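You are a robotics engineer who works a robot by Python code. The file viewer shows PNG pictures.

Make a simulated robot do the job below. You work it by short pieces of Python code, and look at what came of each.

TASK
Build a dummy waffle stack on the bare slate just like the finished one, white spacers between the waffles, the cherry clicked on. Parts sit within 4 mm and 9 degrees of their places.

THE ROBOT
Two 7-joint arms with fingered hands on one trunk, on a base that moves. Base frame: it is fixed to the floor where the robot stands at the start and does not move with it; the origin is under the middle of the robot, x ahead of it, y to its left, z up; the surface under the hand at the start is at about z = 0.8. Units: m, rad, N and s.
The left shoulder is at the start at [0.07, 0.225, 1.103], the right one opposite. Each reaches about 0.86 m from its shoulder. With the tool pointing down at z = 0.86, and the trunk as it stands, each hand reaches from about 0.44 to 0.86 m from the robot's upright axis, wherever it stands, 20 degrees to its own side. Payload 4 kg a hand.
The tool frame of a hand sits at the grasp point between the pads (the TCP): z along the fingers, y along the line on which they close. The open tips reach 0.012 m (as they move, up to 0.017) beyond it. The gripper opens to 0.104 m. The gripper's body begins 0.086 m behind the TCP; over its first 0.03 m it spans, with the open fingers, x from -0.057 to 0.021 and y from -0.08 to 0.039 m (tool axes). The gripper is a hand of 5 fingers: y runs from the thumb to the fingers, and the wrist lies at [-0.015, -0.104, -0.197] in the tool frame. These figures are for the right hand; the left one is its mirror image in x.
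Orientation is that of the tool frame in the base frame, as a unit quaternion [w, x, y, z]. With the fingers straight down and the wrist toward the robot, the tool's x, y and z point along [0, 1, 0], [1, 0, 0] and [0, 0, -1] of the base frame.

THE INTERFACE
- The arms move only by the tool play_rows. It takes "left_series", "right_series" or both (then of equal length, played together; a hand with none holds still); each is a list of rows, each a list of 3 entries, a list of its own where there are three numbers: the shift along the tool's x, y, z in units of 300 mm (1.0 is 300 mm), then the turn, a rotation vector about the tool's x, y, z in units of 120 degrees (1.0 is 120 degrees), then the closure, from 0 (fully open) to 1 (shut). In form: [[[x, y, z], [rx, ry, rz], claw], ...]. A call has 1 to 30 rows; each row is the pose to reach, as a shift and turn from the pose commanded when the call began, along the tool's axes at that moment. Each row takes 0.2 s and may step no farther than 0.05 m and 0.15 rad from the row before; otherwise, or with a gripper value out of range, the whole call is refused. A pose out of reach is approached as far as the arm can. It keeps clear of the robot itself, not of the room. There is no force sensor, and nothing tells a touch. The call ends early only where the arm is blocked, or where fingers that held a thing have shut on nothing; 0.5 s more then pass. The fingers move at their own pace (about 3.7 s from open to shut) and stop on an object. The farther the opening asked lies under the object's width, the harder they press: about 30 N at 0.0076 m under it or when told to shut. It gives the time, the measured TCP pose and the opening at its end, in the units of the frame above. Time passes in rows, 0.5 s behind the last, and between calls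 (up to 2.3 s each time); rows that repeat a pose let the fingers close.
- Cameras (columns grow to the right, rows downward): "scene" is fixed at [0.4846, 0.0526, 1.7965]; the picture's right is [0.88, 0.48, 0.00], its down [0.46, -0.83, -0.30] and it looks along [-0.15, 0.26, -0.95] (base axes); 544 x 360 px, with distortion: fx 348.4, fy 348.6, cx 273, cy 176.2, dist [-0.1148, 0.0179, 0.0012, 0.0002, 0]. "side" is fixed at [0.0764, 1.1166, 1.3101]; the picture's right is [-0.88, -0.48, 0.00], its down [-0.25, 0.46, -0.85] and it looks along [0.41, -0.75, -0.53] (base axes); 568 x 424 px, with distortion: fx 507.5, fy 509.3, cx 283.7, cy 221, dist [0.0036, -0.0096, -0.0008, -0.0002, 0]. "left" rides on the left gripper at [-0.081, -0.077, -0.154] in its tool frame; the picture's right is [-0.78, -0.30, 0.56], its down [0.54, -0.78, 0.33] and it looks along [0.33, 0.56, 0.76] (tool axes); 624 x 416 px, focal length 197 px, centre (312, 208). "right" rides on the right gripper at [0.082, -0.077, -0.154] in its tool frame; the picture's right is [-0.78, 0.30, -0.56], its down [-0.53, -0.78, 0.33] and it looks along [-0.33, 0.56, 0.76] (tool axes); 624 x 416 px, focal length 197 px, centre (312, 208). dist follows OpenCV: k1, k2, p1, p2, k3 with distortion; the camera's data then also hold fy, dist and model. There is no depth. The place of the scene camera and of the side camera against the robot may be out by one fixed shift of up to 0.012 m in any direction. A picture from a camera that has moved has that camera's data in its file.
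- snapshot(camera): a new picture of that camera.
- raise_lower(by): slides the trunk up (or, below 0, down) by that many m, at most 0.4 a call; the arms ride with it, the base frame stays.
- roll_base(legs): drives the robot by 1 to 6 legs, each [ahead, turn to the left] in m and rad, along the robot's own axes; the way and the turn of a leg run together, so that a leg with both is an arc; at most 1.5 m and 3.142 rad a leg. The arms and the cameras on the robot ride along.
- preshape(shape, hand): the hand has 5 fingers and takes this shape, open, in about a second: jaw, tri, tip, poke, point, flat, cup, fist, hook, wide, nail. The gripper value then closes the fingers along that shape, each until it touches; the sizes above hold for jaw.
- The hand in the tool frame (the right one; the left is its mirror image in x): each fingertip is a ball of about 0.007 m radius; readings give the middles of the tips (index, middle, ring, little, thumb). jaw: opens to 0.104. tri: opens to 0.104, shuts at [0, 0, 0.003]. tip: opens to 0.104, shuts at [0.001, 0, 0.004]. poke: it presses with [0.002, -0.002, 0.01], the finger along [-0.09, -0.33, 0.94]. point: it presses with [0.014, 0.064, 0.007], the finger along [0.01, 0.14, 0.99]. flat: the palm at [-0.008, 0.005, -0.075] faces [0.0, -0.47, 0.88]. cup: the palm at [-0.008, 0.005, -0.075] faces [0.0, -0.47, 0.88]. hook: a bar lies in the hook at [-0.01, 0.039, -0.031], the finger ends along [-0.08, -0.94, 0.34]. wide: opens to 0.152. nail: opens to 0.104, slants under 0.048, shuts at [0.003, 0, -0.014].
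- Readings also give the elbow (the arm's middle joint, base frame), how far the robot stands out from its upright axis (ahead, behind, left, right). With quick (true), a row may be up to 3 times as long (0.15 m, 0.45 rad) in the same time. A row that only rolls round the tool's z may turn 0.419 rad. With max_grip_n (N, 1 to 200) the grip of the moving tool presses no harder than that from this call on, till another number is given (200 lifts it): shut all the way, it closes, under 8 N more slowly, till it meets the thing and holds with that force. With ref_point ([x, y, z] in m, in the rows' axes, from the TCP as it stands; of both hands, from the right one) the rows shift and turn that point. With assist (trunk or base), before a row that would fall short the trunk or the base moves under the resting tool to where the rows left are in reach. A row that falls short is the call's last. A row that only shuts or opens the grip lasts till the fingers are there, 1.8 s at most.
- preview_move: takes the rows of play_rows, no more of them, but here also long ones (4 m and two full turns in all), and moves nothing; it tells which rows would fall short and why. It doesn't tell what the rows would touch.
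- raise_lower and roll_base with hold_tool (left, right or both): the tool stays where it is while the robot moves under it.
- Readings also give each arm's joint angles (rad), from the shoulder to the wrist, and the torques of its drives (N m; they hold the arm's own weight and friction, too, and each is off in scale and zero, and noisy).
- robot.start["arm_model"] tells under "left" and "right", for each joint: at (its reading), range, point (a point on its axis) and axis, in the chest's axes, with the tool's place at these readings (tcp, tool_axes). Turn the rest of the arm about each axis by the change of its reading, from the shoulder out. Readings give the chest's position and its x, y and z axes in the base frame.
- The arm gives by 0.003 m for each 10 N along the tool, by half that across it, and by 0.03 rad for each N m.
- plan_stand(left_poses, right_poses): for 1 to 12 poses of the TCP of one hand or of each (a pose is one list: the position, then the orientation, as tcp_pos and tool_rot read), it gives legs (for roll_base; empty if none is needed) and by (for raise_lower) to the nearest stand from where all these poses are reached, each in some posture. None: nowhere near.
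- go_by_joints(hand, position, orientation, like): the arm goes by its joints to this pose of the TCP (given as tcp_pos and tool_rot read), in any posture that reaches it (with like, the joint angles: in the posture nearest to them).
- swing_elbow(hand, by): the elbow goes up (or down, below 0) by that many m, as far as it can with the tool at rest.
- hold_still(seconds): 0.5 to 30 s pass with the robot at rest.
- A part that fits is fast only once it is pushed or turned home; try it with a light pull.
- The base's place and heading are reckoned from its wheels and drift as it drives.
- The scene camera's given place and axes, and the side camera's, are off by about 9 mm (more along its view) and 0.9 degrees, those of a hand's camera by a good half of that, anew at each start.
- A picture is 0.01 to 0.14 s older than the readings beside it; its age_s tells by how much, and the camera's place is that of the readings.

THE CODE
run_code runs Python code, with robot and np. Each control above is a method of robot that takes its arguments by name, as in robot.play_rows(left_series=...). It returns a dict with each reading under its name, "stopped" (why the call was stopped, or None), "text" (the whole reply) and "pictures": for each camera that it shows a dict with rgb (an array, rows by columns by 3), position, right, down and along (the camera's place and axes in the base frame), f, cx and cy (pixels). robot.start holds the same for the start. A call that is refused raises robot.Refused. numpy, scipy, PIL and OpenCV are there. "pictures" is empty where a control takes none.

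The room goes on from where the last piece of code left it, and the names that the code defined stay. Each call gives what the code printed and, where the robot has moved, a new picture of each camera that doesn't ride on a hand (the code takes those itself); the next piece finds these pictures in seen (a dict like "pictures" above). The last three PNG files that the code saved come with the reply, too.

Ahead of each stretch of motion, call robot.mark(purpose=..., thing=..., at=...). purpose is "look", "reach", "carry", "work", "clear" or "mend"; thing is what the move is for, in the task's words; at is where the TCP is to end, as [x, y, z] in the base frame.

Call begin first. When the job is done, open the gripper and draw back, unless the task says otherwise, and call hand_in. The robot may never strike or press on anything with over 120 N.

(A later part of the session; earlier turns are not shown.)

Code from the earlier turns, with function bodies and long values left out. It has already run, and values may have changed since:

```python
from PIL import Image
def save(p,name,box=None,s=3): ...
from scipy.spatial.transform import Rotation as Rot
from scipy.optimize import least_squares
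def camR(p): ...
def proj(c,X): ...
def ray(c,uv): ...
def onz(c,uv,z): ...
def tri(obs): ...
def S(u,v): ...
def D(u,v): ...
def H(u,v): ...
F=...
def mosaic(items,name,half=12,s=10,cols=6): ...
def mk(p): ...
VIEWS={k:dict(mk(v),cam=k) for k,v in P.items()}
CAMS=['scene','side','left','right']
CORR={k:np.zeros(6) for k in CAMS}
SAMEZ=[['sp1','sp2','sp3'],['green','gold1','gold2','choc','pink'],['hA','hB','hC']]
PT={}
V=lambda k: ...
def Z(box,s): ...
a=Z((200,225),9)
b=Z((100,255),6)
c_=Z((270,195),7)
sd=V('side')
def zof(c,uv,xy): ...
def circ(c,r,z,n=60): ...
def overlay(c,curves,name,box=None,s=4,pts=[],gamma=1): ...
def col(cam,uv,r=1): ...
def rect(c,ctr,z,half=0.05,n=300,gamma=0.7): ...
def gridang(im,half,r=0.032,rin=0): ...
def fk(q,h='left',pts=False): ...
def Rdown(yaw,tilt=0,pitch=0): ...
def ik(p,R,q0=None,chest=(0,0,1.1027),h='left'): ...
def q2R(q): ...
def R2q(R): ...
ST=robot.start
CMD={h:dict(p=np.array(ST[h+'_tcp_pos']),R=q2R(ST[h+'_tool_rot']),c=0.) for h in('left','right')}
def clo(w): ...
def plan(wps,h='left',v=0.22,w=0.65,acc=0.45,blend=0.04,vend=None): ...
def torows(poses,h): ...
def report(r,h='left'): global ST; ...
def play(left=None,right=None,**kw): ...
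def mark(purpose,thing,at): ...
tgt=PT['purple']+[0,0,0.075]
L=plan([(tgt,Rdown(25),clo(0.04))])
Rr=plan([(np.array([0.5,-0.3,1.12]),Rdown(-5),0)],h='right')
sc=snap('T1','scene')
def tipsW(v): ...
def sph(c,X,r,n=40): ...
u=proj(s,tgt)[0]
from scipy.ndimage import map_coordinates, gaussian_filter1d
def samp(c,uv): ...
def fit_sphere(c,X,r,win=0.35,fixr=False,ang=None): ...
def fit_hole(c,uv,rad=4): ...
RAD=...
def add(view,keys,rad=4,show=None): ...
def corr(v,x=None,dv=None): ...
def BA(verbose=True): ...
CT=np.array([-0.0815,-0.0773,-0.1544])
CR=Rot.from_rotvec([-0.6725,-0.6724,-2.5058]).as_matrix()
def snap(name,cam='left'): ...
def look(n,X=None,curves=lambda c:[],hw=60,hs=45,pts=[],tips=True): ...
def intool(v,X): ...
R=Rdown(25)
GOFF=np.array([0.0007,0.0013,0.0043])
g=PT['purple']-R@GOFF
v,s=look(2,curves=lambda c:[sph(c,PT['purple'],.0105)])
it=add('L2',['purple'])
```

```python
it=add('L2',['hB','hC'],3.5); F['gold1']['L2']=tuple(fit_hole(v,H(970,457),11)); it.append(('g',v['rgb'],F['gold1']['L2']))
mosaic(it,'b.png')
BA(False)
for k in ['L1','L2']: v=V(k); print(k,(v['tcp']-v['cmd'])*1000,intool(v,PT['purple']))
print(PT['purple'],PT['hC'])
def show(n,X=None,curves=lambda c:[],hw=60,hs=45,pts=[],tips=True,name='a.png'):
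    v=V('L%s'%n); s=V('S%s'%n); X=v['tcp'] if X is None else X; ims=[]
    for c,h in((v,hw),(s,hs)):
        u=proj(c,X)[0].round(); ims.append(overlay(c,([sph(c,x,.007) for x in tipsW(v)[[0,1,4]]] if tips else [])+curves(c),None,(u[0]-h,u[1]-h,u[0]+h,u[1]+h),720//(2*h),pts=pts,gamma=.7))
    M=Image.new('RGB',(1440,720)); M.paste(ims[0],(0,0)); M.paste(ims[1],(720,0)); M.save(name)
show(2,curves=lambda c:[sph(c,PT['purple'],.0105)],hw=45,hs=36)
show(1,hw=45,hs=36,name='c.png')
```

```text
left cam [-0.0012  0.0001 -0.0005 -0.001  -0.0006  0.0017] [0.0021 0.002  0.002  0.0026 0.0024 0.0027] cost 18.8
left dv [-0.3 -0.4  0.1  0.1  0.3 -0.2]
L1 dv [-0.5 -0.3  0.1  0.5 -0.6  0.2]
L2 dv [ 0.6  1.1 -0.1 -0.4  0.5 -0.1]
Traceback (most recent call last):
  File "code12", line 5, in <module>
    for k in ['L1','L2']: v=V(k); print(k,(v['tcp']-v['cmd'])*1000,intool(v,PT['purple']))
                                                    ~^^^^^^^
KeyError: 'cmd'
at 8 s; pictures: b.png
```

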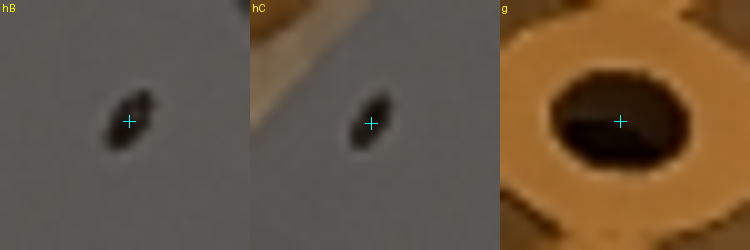

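```python
VIEWS['L1']['cmd']=np.array([0.2851,0.4352,0.9001])
for k in ['L1','L2']: v=V(k); print(k,(v['tcp']-v['cmd'])*1000,intool(v,PT['purple']))
print(PT['purple'],PT['hC'])
def show(n,X=None,curves=lambda c:[],hw=60,hs=45,pts=[],tips=True,name='a.png'):
    v=V('L%s'%n); s=V('S%s'%n); X=v['tcp'] if X is None else X; ims=[]
    for c,h in((v,hw),(s,hs)):
        u=proj(c,X)[0].round(); ims.append(overlay(c,([sph(c,x,.007) for x in tipsW(v)[[0,1,4]]] if tips else [])+curves(c),None,(u[0]-h,u[1]-h,u[0]+h,u[1]+h),720//(2*h),pts=pts,gamma=.7))
    M=Image.new('RGB',(1440,720)); M.paste(ims[0],(0,0)); M.paste(ims[1],(720,0)); M.save(name)
show(2,curves=lambda c:[sph(c,PT['purple'],.0105)],hw=45,hs=36)
show(1,hw=45,hs=36,name='c.png')
```

```text
L1 [-1.2458  1.583   1.8219] [-0.0041  0.0014  0.0779]
L2 [-1.4133  0.2472  0.7435] [-0.001   0.0024  0.0054]
[0.2869 0.4337 0.824 ] [0.4612 0.5797 0.8154]
at 8 s; pictures: a.png, c.png
```

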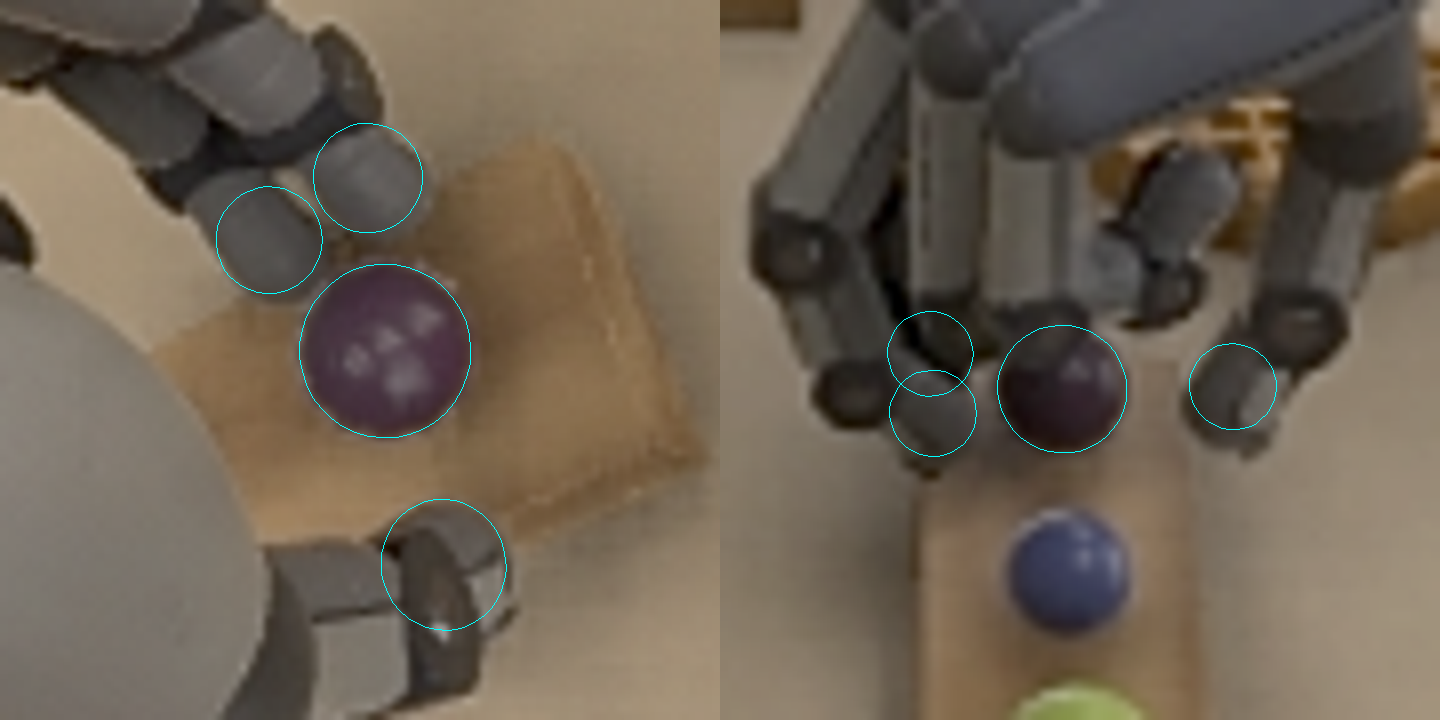

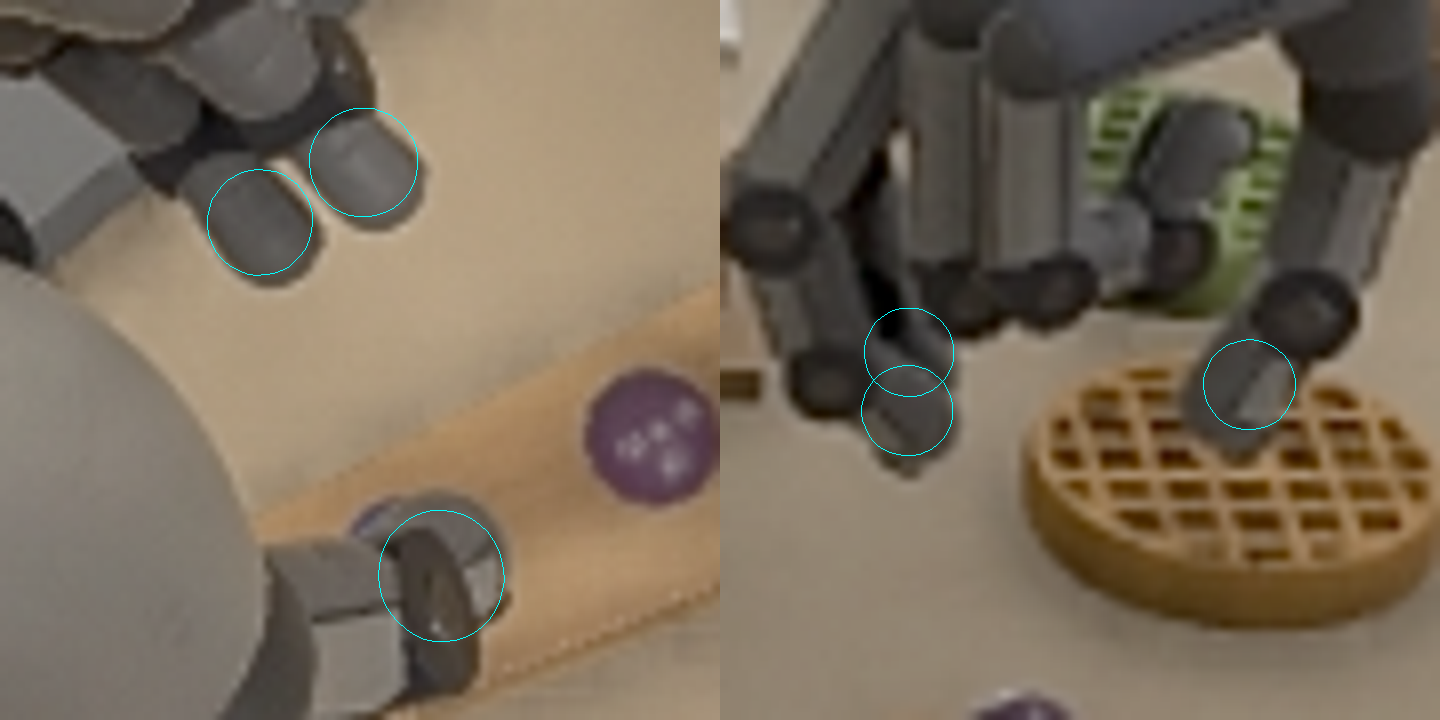

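```python
e=Z((260,170),8)
for o in ([('L1',e(822,497)),('scene',S(335,470)),('left',H(882,527))],[('L1',e(940,745)),('scene',S(279,465)),('left',H(928,563))],[('side',D(940,806)),('scene',S(310,240)),('left',H(776,727))],[('side',D(845,798)),('scene',S(362,244)),('left',H(738,686))]):
    X=tri([(V(c),uv) for c,uv in o]); print(X,[(proj(V(c),X)[0]-uv).round(1) for c,uv in o])
v=snap('L2b')
ims=[overlay(V(k),[],None,(285,195,345,300),8,gamma=.6) for k in ['L1','L2','L2b']]
Image.fromarray(np.hstack([np.array(i) for i in ims])).save('a.png')
print(robot.snapshot(camera='side')['text'])
```

```text
[0.3149 0.4178 0.8166] [array([ 0.4, -0. ]), array([-0.4, -0.1]), array([-0.9, -0.4])]
[0.2759 0.4034 0.8116] [array([-0. ,  0.5]), array([ 0.1, -0. ]), array([-0. , -0.3])]
[0.2036 0.5865 0.8149] [array([ 0.2, -0. ]), array([-0.2,  0.1]), array([-0.5, -0.3])]
[0.2419 0.6042 0.8163] [array([0.9, 0.4]), array([-0.1, -0.3]), array([-0.2, -1.4])]
L2b camtcp-cmd [-2.  -0.9  0.9] read-cmd [-1.9 -0.1  2. ] rot [ 0.06 -0.04  0.02]
taken
at 8 s; pictures: a.png
```

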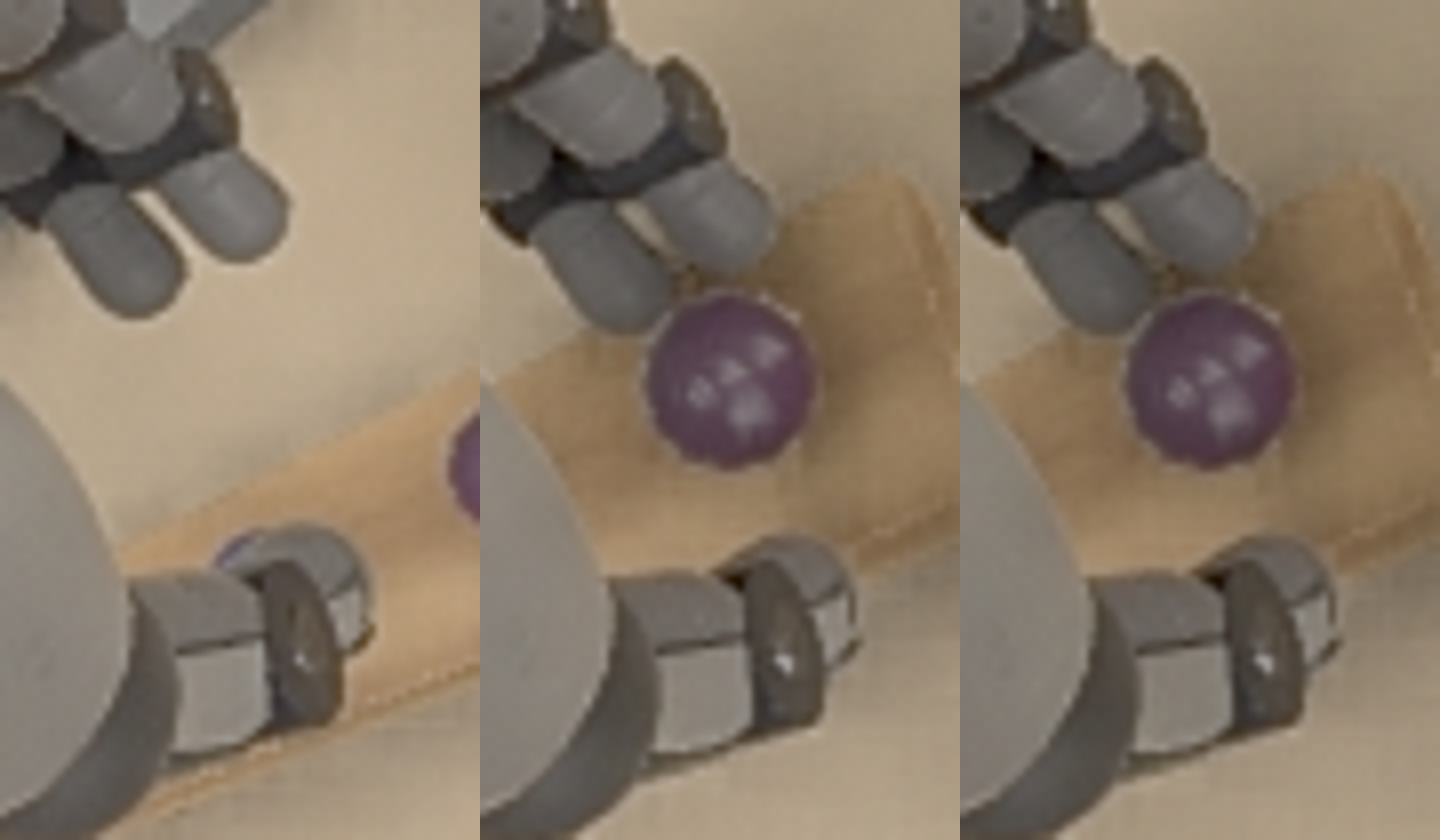

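```python
p=CMD['left']['p']+R@np.array([-0.0016,0.0011,-0.001])
mark('reach','purple berry',p)
play([(p,R,clo(0.031)),(p,R,1.0)],max_grip_n=8)
v,s=look(3,curves=lambda c:[sph(c,PT['purple'],.0105)],hw=45,hs=36)
print(fit_sphere(s,PT['purple'],.0105),F['purple']['side'],fit_sphere(v,PT['purple'],.0105))
```

```text
t 9.9 stop None tcp [0.2851 0.4336 0.8307] err mm [-2.3  1.3  1. ] deg [0. 0. 0.] open 0.0133
  q [-0.627, 0.232, 0.634, 2.337, 0.44, -1.223, 0.169] tau [-0.66, 3.71, 3.31, 4.89, 0.1, 0.78, -0.16] chest [-0.0001, -0.0001, 1.2215]
  tips [[-0.009, 0.0137, 0.0045], [0.0086, 0.0133, 0.0037], [0.0251, -0.0069, -0.0594], [0.0355, -0.0077, -0.0664], [0.0006, -0.016, 0.0023]]
L3 camtcp-cmd [-2.   2.  -0.1] read-cmd [-2.3  1.3  1. ] rot [ 0.08  0.07 -0.02]
(array([375.1296, 249.0779]), np.float64(0.010852943233492176), 0.3947222222222222) (np.float64(374.7678180762238), np.float64(249.3978202730543)) (array([315.7905, 245.5647]), np.float64(0.010349564756659877), 0.7119047619047619)
at 10 s; pictures: scene, side, a.png
```

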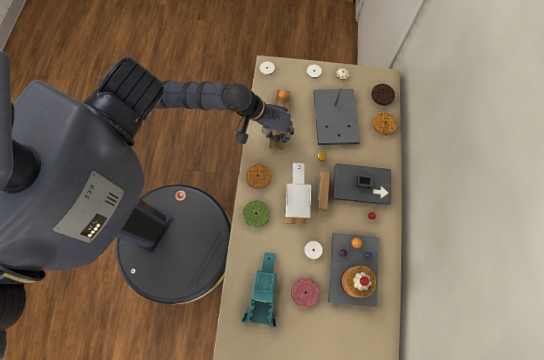

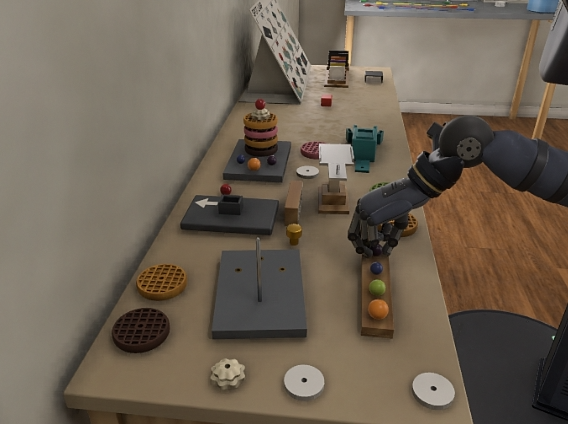

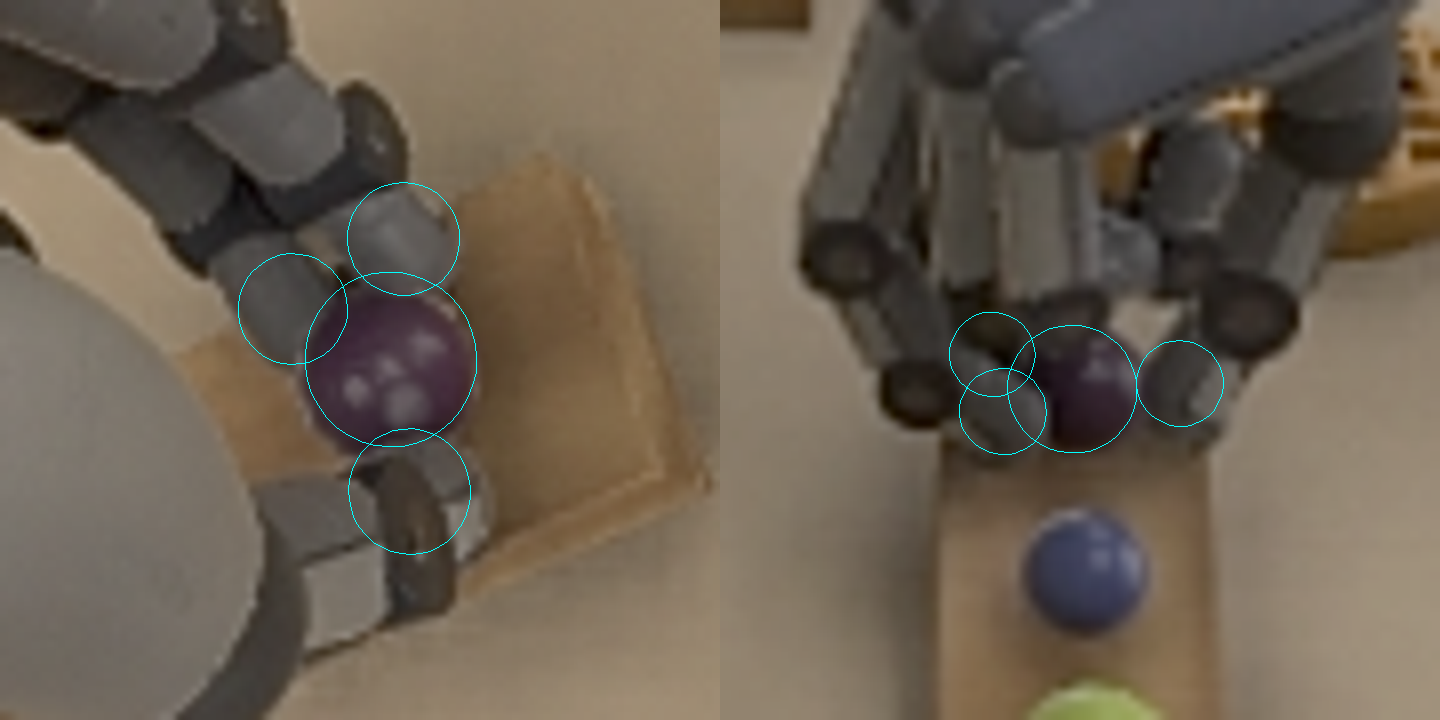

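```python
p=CMD['left']['p']; R2=Rdown(30)
off=R2@(R.T@(p-PT['purple']))
hov=PT['hC']+[0,0,0.0098+0.019]+off
mark('carry','purple berry',hov-[0,0,0.019])
up=[(p+[0,0,z],R,1.) for z in (0.004,0.012)]
save_=CMD['left']; CMD['left']=dict(p=up[-1][0],R=R,c=1.)
L=up+plan([(p+[0,0,.06],None,None),(hov+[0,0,.03],R2,None),(hov,None,None)],blend=[.025,.02]); CMD['left']=save_
play(L)
v,s=look(4,hw=45,hs=36,tips=False,pts=[PT['hC']],X=hov-[0,0,.012])
overlay(v,[],'b.png',s=2,pts=list(PT.values()))
```

```text
t 12.5 stop None tcp [0.4616 0.5787 0.8511] err mm [-0.2  0.3  1.2] deg [ 0.07  0.35 -0.1 ] open 0.0135
  q [-0.021, 0.658, 0.456, 1.653, 0.497, -1.262, 0.202] tau [7.12, 11.74, 4.57, 4.84, 0.01, 0.86, -0.11] chest [-0.0, -0.0001, 1.2215]
  tips [[-0.009, 0.0137, 0.0045], [0.0086, 0.0133, 0.0037], [0.0248, -0.0049, -0.0645], [0.0364, -0.0054, -0.0697], [-0.0015, -0.015, 0.0027]]
L4 camtcp-cmd [-1.7 -0.2  0.6] read-cmd [-0.2  0.3  1.2] rot [ 0.03  0.37 -0.  ]
at 13 s; pictures: scene, side, a.png, b.png
```

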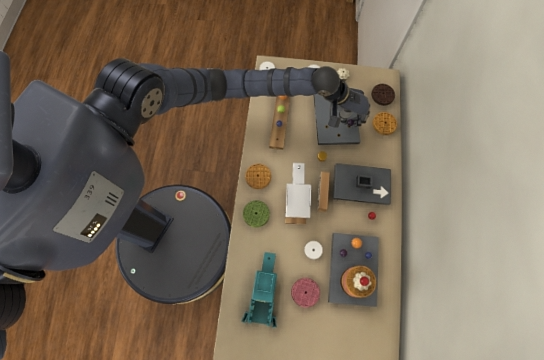

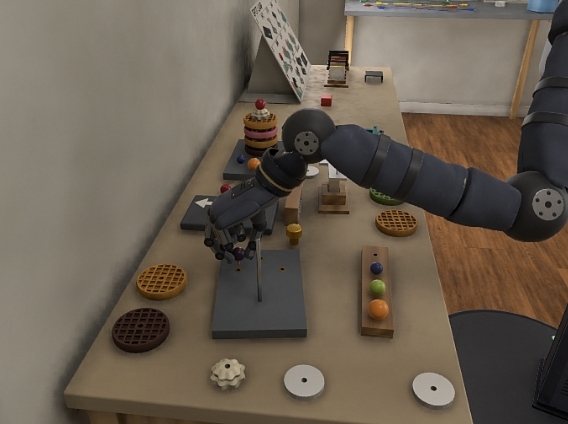

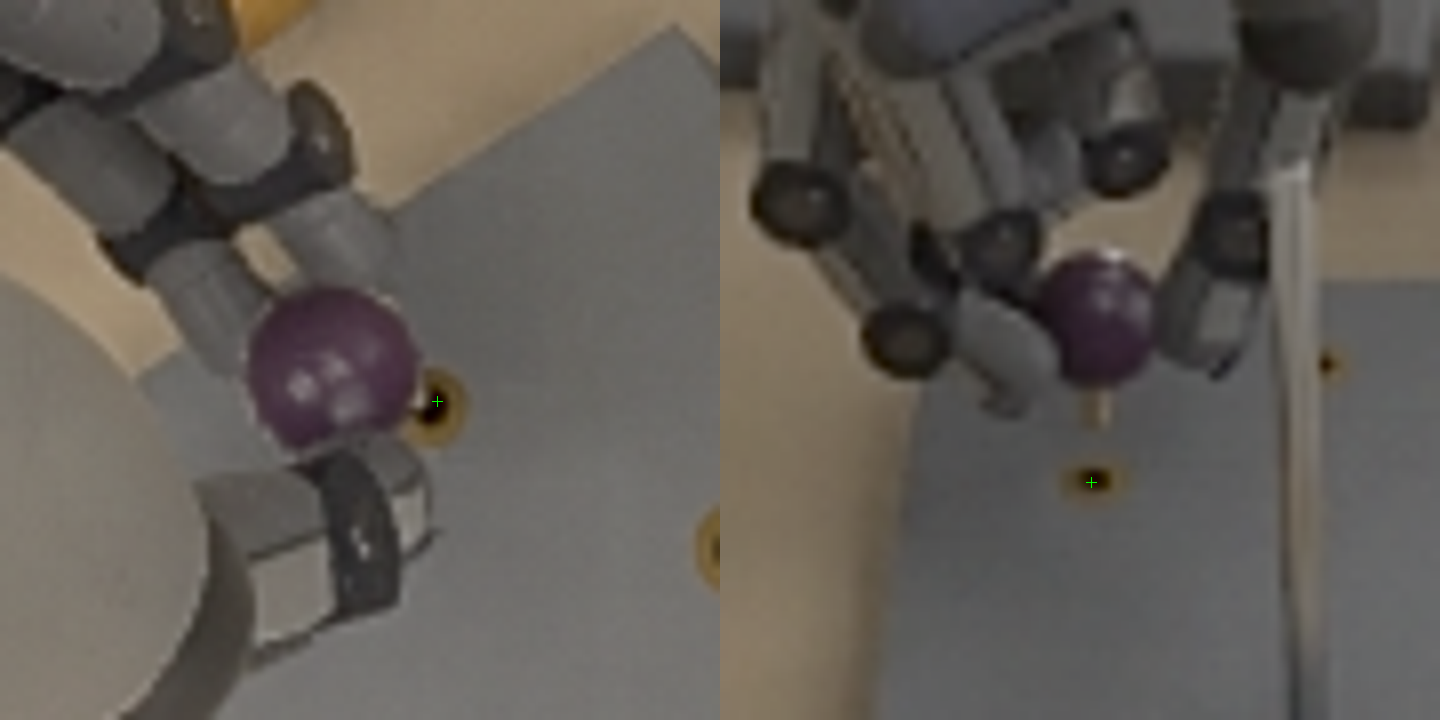

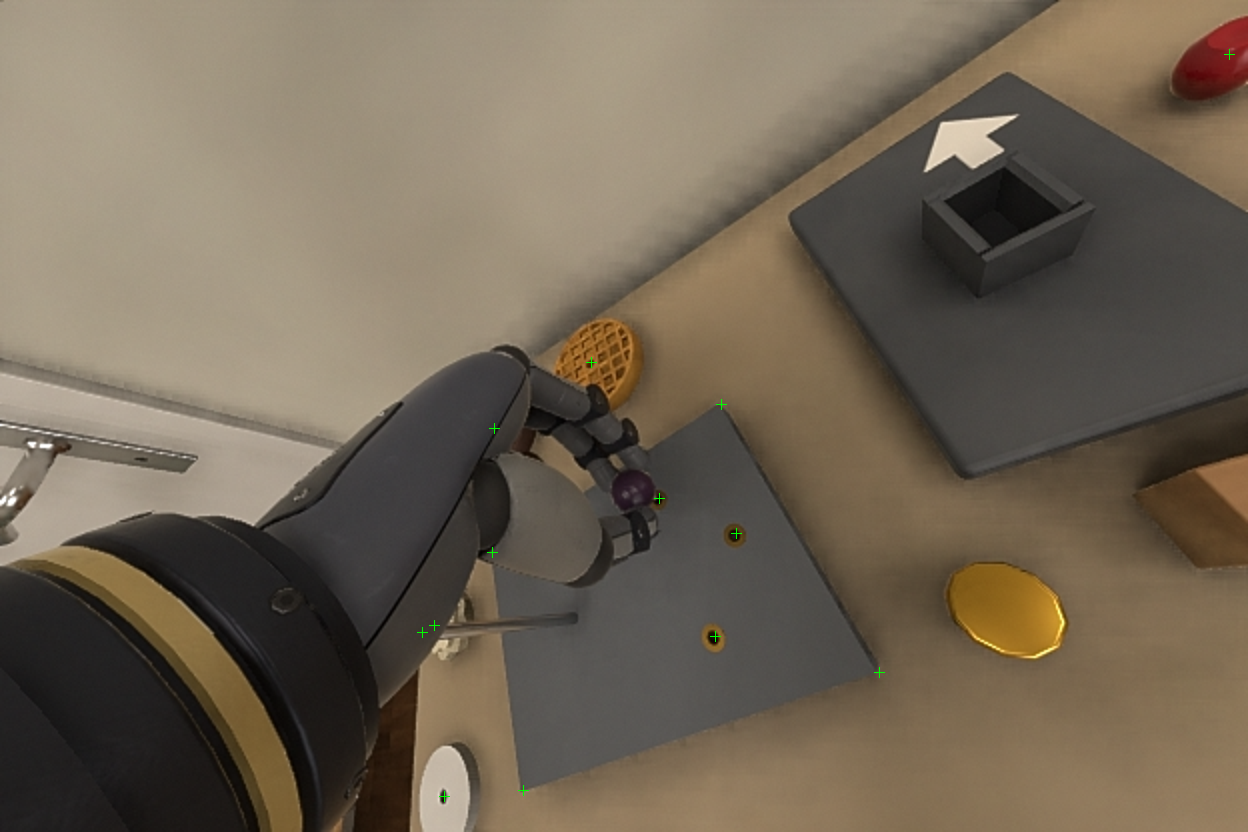

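```python
def fit_ring(c,X,r=0.0055,win=0.3,z=None,fixr=False,mask=None,n=72):
    """horizontal circle edge fit; returns centre on that plane"""
    t=np.linspace(0,2*np.pi,n,endpoint=False) if mask is None else np.radians(mask); x=np.array([X[0],X[1],r]); z=X[2] if z is None else z
    for w in (win,win*.7,win*.6):
        rs=x[2]*np.linspace(1-w,1+w,41); A=x[0]+np.cos(t)[:,None]*rs; B=x[1]+np.sin(t)[:,None]*rs
        I=samp(c,proj(c,np.c_[A.ravel(),B.ravel(),np.full(A.size,z)]).reshape(len(t),41,2))
        G=np.gradient(I,axis=1); G=np.concatenate([G*.5,2*(G-G.mean(2,keepdims=True))],2)
        g=gaussian_filter1d(np.linalg.norm(G,axis=2),1.5,axis=1); j=g.argmax(1); i=np.arange(len(t)); ok=(j>0)&(j<40)
        ea,eb=A[i,j][ok],B[i,j][ok]
        s=least_squares(lambda y:np.r_[np.hypot(ea-y[0],eb-y[1])-(r if fixr else y[2]),(y[2]-r)*(1 if fixr else 0)]*1000,x,loss='cauchy',f_scale=0.3,x_scale=.001); x=s.x
    return np.array([x[0],x[1],z]),x[2],float(np.mean(abs(s.fun)<0.4)*ok.mean())
def edge_line(c,A,B,inside,l0=.004,l1=.035):
    d=(B-A)/np.linalg.norm(B-A); uv=proj(c,A+np.linspace(l0,l1,25)[:,None]*d); t=uv[-1]-uv[0]; t/=np.linalg.norm(t); n=np.array([-t[1],t[0]])
    if n@(proj(c,inside)[0]-uv[0])>0: n=-n
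    o=np.linspace(-4,4,81); I=samp(c,uv[:,None]+o[None,:,None]*n); g=np.linalg.norm(np.gradient(I,axis=1),axis=2); e=[]
    for gi in g:
        pk=[j for j in range(1,80) if gi[j]>=gi[j-1] and gi[j]>=gi[j+1] and gi[j]>0.4*gi.max()]; e.append(o[pk[0]] if pk else 0)
    sx=(uv-uv[0])@t; f=least_squares(lambda y:y[0]+y[1]*sx-e,[np.median(e),0],loss='cauchy',f_scale=.3).x
    return uv[0]+f[0]*n,t+f[1]*n
def fit_corner(c,k):
    ks=['k1','k2','k3','k4']; i=ks.index(k); m=np.mean([PT[x] for x in ks],0)
    (p1,d1),(p2,d2)=[edge_line(c,PT[k],PT[ks[j%4]],m) for j in (i-1,i+1)]
    return p1+np.linalg.solve(np.c_[d1,-d2],p2-p1)[0]*d1
def addslate(vw,keys):
    c=V(vw); it=[]
    for k in keys:
        uv=fit_corner(c,k) if k[0]=='k' else proj(c,fit_ring(c,PT[k])[0])[0]
        F[k][vw]=tuple(uv); it.append((k+vw,c['rgb'],uv))
    return it
print(fit_ring(v,PT['hA']),fit_ring(v,PT['hA'],.0028))
it=addslate('L4',['hA','hB','k1','k2','k3'])+add('L4',['sp2'],4.5)+addslate('side',['k1','k2','k3','k4'])+addslate('left',['k1','k2'])+addslate('L1',['k1','k2'])+addslate('L2',['k1','k2'])
for k in ['k1','k2','k3','k4']: del F[k]['scene']
it+=addslate('T1',['k1','k2','k3','k4'])
mosaic(it,'b.png',half=9,s=11,cols=7)
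BA(False)
v=V('L4'); s=V('S4'); print((v['tcp']-v['cmd'])*1000)
def ball(v,s,r,X=None):
    X=v['tcp']+v['Rt']@np.array([0,0,.005]) if X is None else X
    for _ in range(2):
        a1=fit_sphere(v,X,r,fixr=True); a2=fit_sphere(s,X,r,fixr=True); X=tri([(v,a1[0]),(s,a2[0])])
    print('ball',X,'q',round(a1[2],2),round(a2[2],2),'res',(proj(v,X)[0]-a1[0]).round(2),'tool',intool(v,X)); return X
B=ball(v,s,.0105); print(PT['hC'],fit_ring(v,PT['hC'],fixr=True),(B-PT['hC'])*1000)
show(4,hw=24,hs=18,tips=False,X=B-[0,0,.012],curves=lambda c:[sph(c,B,.0105),circ(B,.002,B[2]-.019),circ(PT['hC'],.0055,PT['hC'][2])])
print([proj(c,B-[0,0,.012])[0].round() for c in (v,s)])
```

```text
(array([0.4001, 0.5451, 0.8154]), np.float64(0.005421348037662478), 1.0) (array([0.4003, 0.5451, 0.8154]), np.float64(0.002610271945216221), 1.0)
k2 [0.4023 0.4816 0.8151] [1.7 1.6 2.5] {'T1': [-0.6, 0.2]}
k3 [0.3059 0.6441 0.8154] [1.7 1.7 2.5] {'T1': [1.0, -0.0]}
left cam [-0.0007  0.0003 -0.001  -0.0022 -0.0008  0.0005] [0.0019 0.0017 0.002  0.0022 0.0021 0.0023] cost 26.0
L1 dv [-0.5 -0.1  0.1  0.3 -0.3 -0.1]
L2 dv [ 0.4  1.3 -0.  -0.3  0.6  0.3]
L4 dv [ 0.2 -0.3 -0.2 -0.  -0.2  0.2]
[-1.467  -0.4712  0.4618]
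ball [0.46   0.577  0.8449] q 0.74 0.57 res [-0.05 -0.13] tool [-0.0006 -0.0007  0.0055]
[0.4603 0.5797 0.8154] (array([0.4599, 0.5797, 0.8154]), np.float64(0.0055), 0.7515681003584229) [-0.3368 -2.651  29.4459]
[array([322., 247.]), array([238., 260.])]
at 13 s; pictures: b.png, a.png
```

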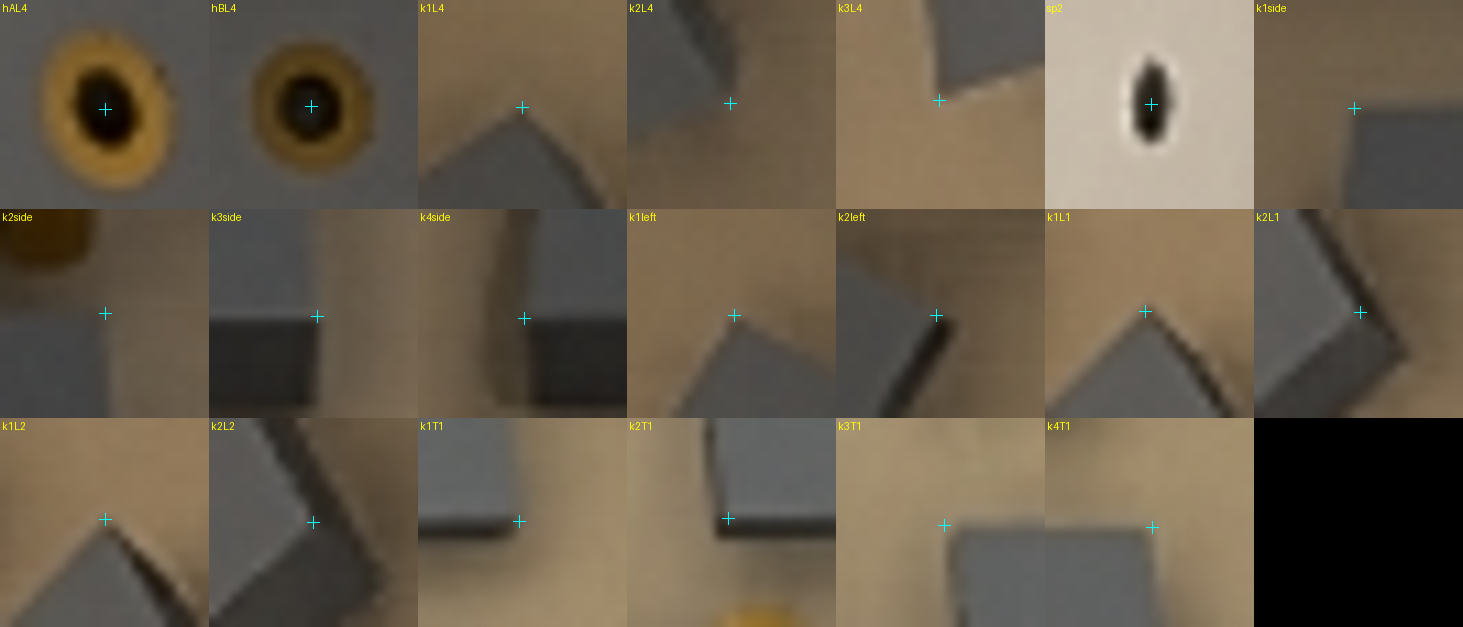

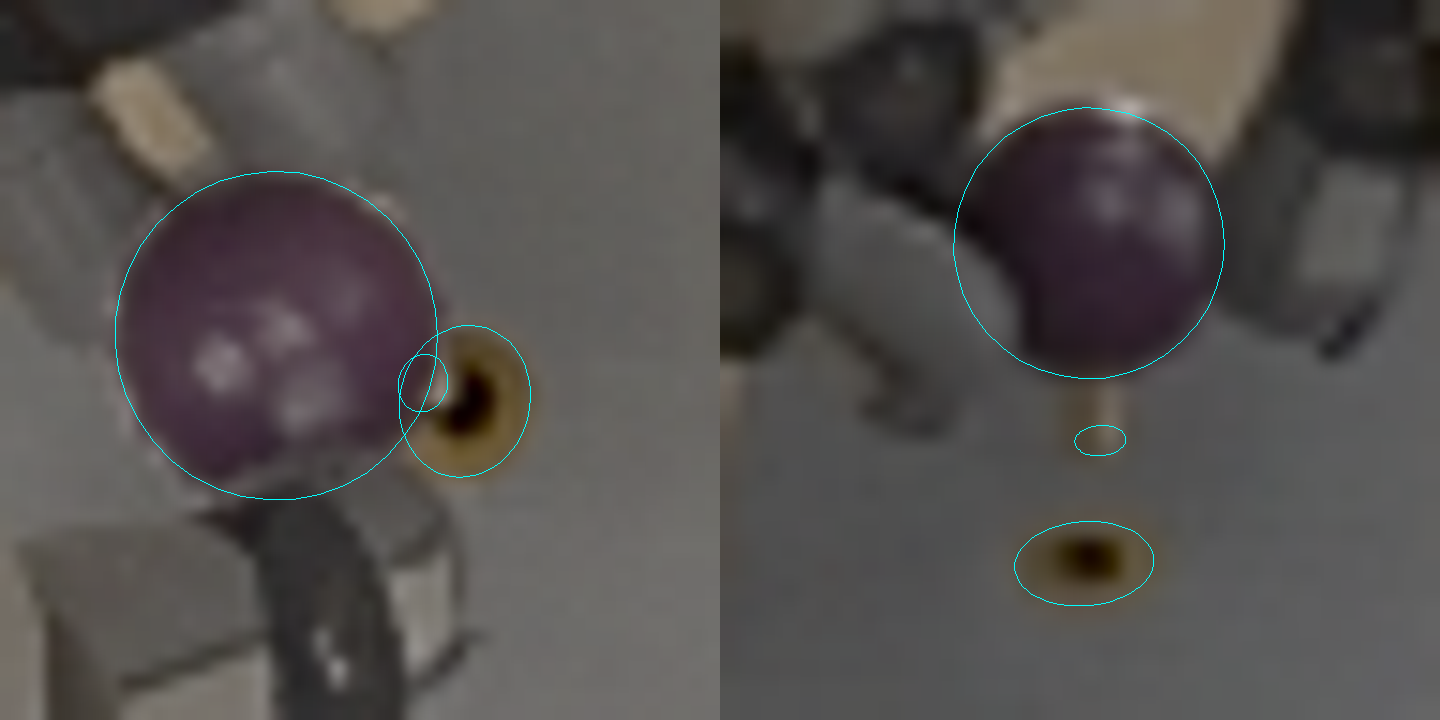

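```python
def rel(d,n=2,c=None,**kw):
    C=CMD['left']; d=np.array(d,float); c=C['c'] if c is None else c
    return play([(C['p']+d*(i+1)/n,C['R'],C['c']+(c-C['c'])*(i+1)/n) for i in range(n)],**kw)
def locate(vw,slate=(),holes=(),rad=4.5,name=None):
    """pose of one hand view from known points (not added to the map)"""
    for _ in range(2):
        c=V(vw); o={}
        for k in slate: o[k]=fit_corner(c,k) if k[0]=='k' else proj(c,fit_ring(c,PT[k],fixr=True,r=.0054)[0])[0]
        for k in holes: o[k]=fit_sphere(c,PT[k],RAD[k],fixr=True)[0] if k in RAD else fit_hole(c,proj(c,PT[k])[0],rad)
        X=np.array([PT[k] for k in o]); uv=np.array(list(o.values()))
        f=least_squares(lambda d:np.r_[((proj(corr(VIEWS[vw],None,d),X)-uv)/.25).ravel(),d[:3]/.001,d[3:]/.0008],np.zeros(6),x_scale=.001,loss='soft_l1',f_scale=1.5)
        VIEWS[vw]['dv']=f.x
    c=V(vw); print(vw,'dv',(f.x*1000).round(1),'tcp-cmd',((c['tcp']-c['cmd'])*1000).round(1),{k:(proj(c,PT[k])[0]-o[k]).round(1).tolist() for k in o})
    if name: mosaic([(k,c['rgb'],o[k]) for k in o],name,half=9,s=11,cols=7)
    VIEWS[vw]['obs']=o
    return c
C=CMD['left']; play([(C['p']+[-.0003,.0022,-.004],R2,1.),(C['p']+[-.0003,.0024,-.008],R2,1.)])
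v,s=look(5); v=locate('L5',['hA','hB','k1','k2','k3'],['sp2'])
B=ball(v,s,.0105); print((B-PT['hC'])*1000)
show(5,hw=24,hs=18,tips=False,X=B-[0,0,.012],curves=lambda c:[sph(c,B,.0105),circ(B,.002,B[2]-.019),circ(PT['hC'],.0055,PT['hC'][2])])
```

```text
t 13.2 stop None tcp [0.4597 0.5813 0.8413] err mm [-1.8  0.5 -0.6] deg [ 0.02  0.26 -0.1 ] open 0.0135
  q [-0.023, 0.653, 0.452, 1.63, 0.497, -1.236, 0.192] tau [7.78, 12.08, 4.59, 4.33, 0.01, 0.9, -0.16] chest [-0.0, 0.0, 1.2215]
  tips [[-0.009, 0.0137, 0.0045], [0.0086, 0.0133, 0.0037], [0.0248, -0.0049, -0.0645], [0.0364, -0.0054, -0.0697], [-0.0015, -0.015, 0.0027]]
L5 camtcp-cmd [-1.   0.8  0.9] read-cmd [-1.8  0.5 -0.6] rot [ 0.1   0.28 -0.13]
L5 dv [-0.1 -1.2  0.  -0.3 -0.4  0.4] tcp-cmd [-1.1 -0.3  0.9] {'hA': [-0.0, -0.3], 'hB': [-0.2, -0.1], 'k1': [-0.3, -0.1], 'k2': [0.1, 0.4], 'k3': [0.3, -0.1], 'sp2': [0.1, 0.2]}
ball [0.4601 0.5798 0.837 ] q 0.7 0.5 res [-0.03 -0.08] tool [-0.0005 -0.0007  0.0058]
[-0.261   0.0792 21.5734]
at 13 s; pictures: scene, side, a.png
```

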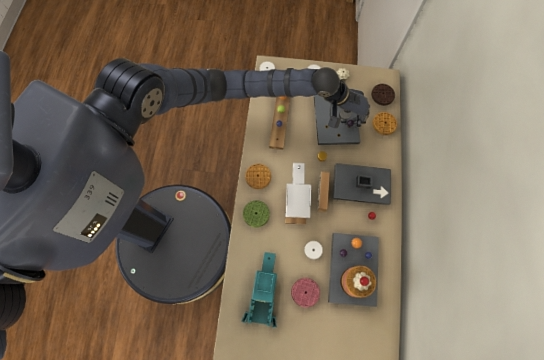

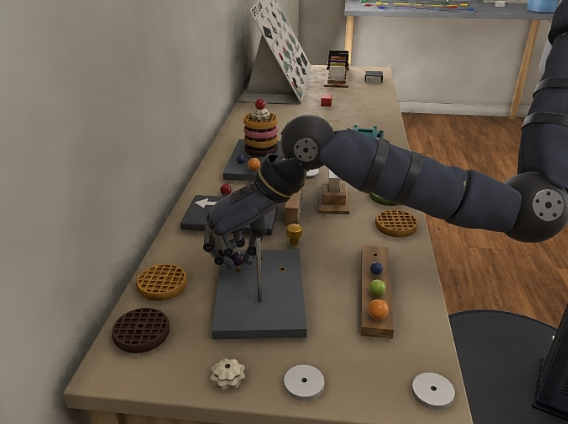

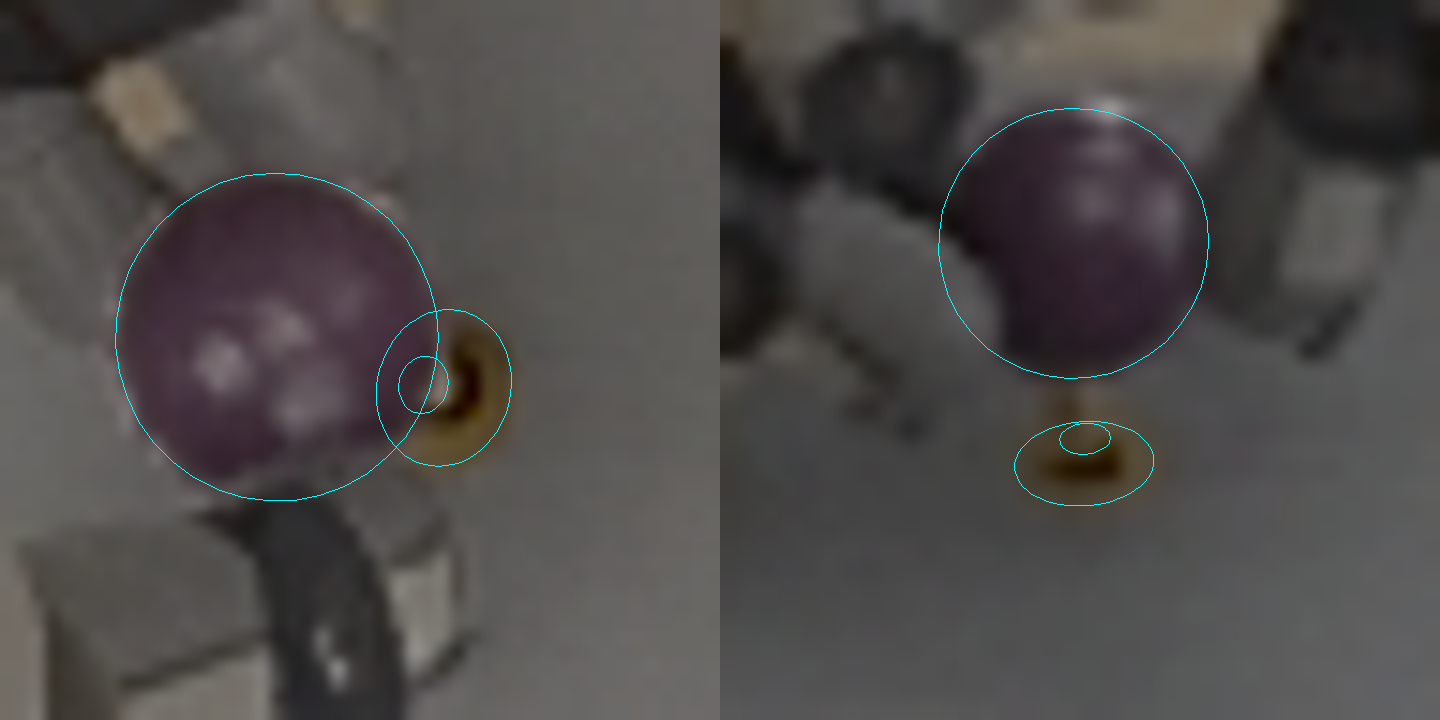

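```python
mark('work','purple berry',CMD['left']['p']-[0,0,.013])
rel([0,0,-.013],4)
v,s=look(6); v=locate('L6',['hA','hB','k1','k2','k3'],['sp2'])
B=ball(v,s,.0105); print((B-PT['hC'])*1000,'model',PT['mpurple'][2]-PT['hC'][2],PT['mblue'][2]-PT['hC'][2],PT['morange'][2]-PT['hC'][2])
show(6,hw=36,hs=24,tips=False,X=B-[0,0,.005],curves=lambda c:[sph(c,B,.0105),circ(PT['hC'],.0055,PT['hC'][2])])
```

```text
t 14.4 stop None tcp [0.4619 0.581  0.8319] err mm [0.4 0.2 3. ] deg [ 0.06  0.1  -0.1 ] open 0.0125
  q [-0.023, 0.641, 0.443, 1.606, 0.487, -1.204, 0.185] tau [6.39, 10.89, 4.5, 4.3, -0.03, 0.88, -0.14] chest [-0.0003, -0.0004, 1.2215]
  tips [[-0.0087, 0.0144, 0.0053], [0.0087, 0.0123, 0.0035], [0.0248, -0.0049, -0.0645], [0.0364, -0.0054, -0.0697], [-0.0004, -0.0163, 0.0029]]
L6 camtcp-cmd [-1.7  0.8  2.6] read-cmd [0.4 0.2 3. ] rot [ 0.15  0.19 -0.03]
L6 dv [ 1.2 -1.  -0.6 -0.1 -0.1 -0. ] tcp-cmd [-0.5 -0.2  2. ] {'hA': [0.0, -0.3], 'hB': [0.0, -0.2], 'k1': [-0.2, 0.1], 'k2': [0.1, 0.3], 'k3': [0.1, -0.1], 'sp2': [-0.1, 0.1]}
ball [0.4604 0.5801 0.8249] q 0.64 0.49 res [-0.03 -0.09] tool [-0.0002 -0.0007  0.0061]
[0.0971 0.3566 9.4322] model 0.009391208312637511 0.00832393786687824 0.012330315637389289
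at 14 s; pictures: scene, side, a.png
```

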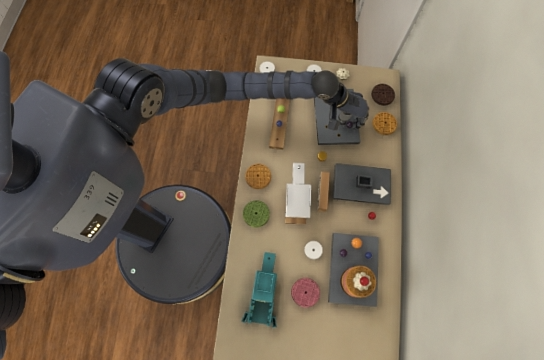

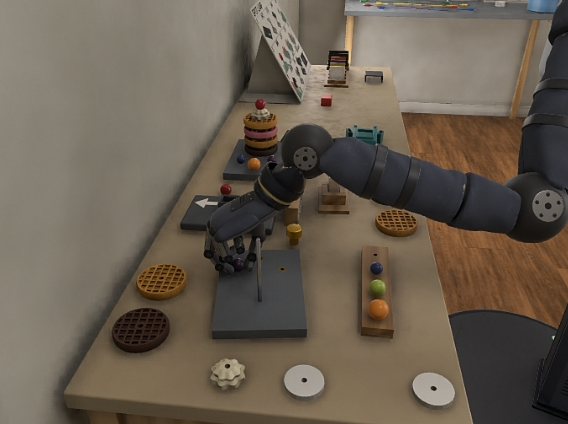

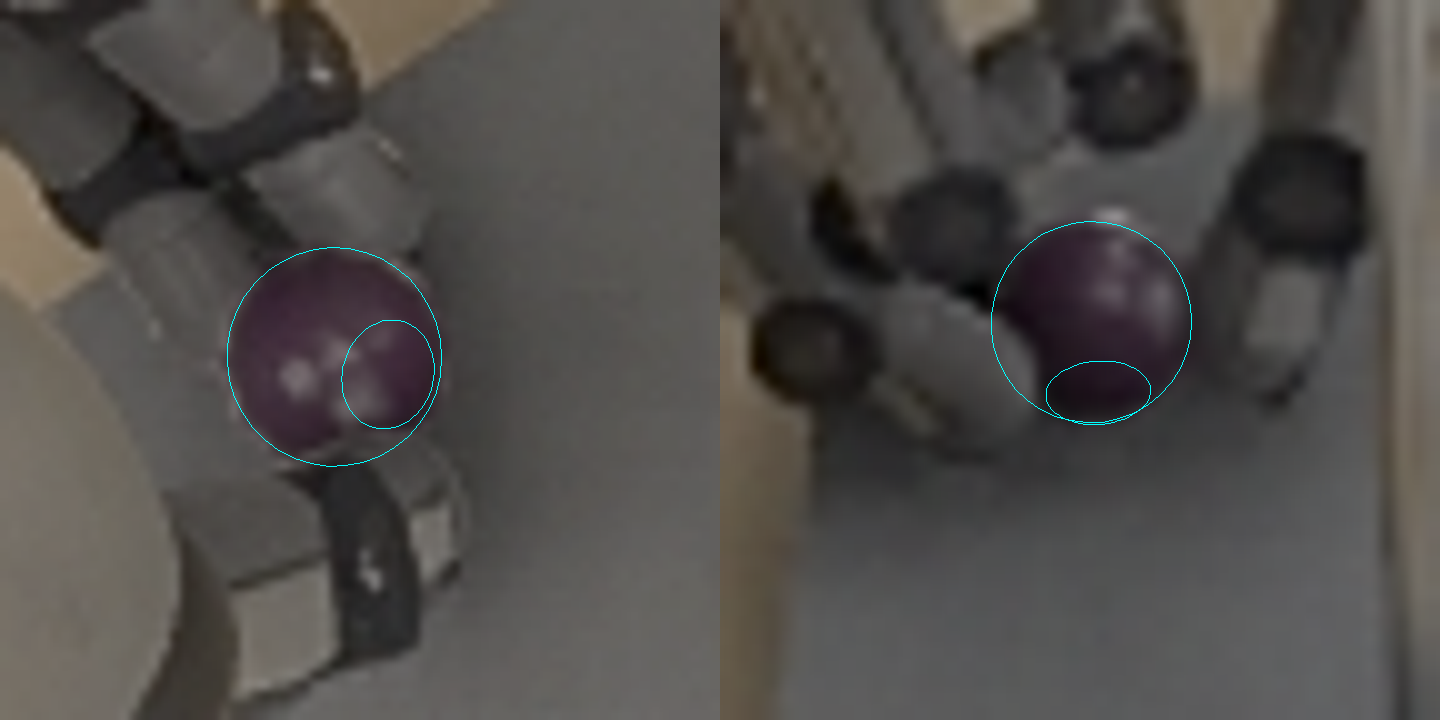

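```python
mark('work','purple berry',CMD['left']['p']+[0,0,.003])
rel([0,0,.003],2)
v,s=look(7); v=locate('L7',['hA','hB','k1','k2','k3'],['sp2'])
B=ball(v,s,.0105); print((B-PT['hC'])*1000)
show(7,hw=36,hs=24,tips=False,X=B-[0,0,.005],curves=lambda c:[sph(c,B,.0105),circ(PT['hC'],.0055,PT['hC'][2])])
```

```text
t 15.1 stop None tcp [0.4623 0.5802 0.8332] err mm [ 0.8 -0.6  1.3] deg [ 0.02  0.26 -0.1 ] open 0.0124
  q [-0.024, 0.642, 0.445, 1.611, 0.489, -1.211, 0.187] tau [7.18, 12.62, 4.46, 4.62, 0.14, 0.79, -0.12] chest [-0.0, 0.0001, 1.2214]
  tips [[-0.0087, 0.0144, 0.0053], [0.0087, 0.0123, 0.0035], [0.0248, -0.0049, -0.0645], [0.0364, -0.0054, -0.0697], [-0.0004, -0.0163, 0.0029]]
L7 camtcp-cmd [-1.1  0.1  2.1] read-cmd [ 0.8 -0.6  1.3] rot [ 0.11  0.3  -0.09]
L7 dv [ 0.6 -0.5 -2.  -0.  -0.1  0.6] tcp-cmd [-0.5 -0.5  0.1] {'hA': [0.0, -0.1], 'hB': [-0.1, -0.1], 'k1': [-0.0, 0.1], 'k2': [0.0, 0.0], 'k3': [0.2, 0.0], 'sp2': [0.0, 0.2]}
ball [0.461  0.5804 0.8255] q 0.67 0.44 res [-0.31 -0.85] tool [0.     0.0001 0.0065]
[ 0.701   0.7425 10.0553]
at 15 s; pictures: scene, side, a.png
```

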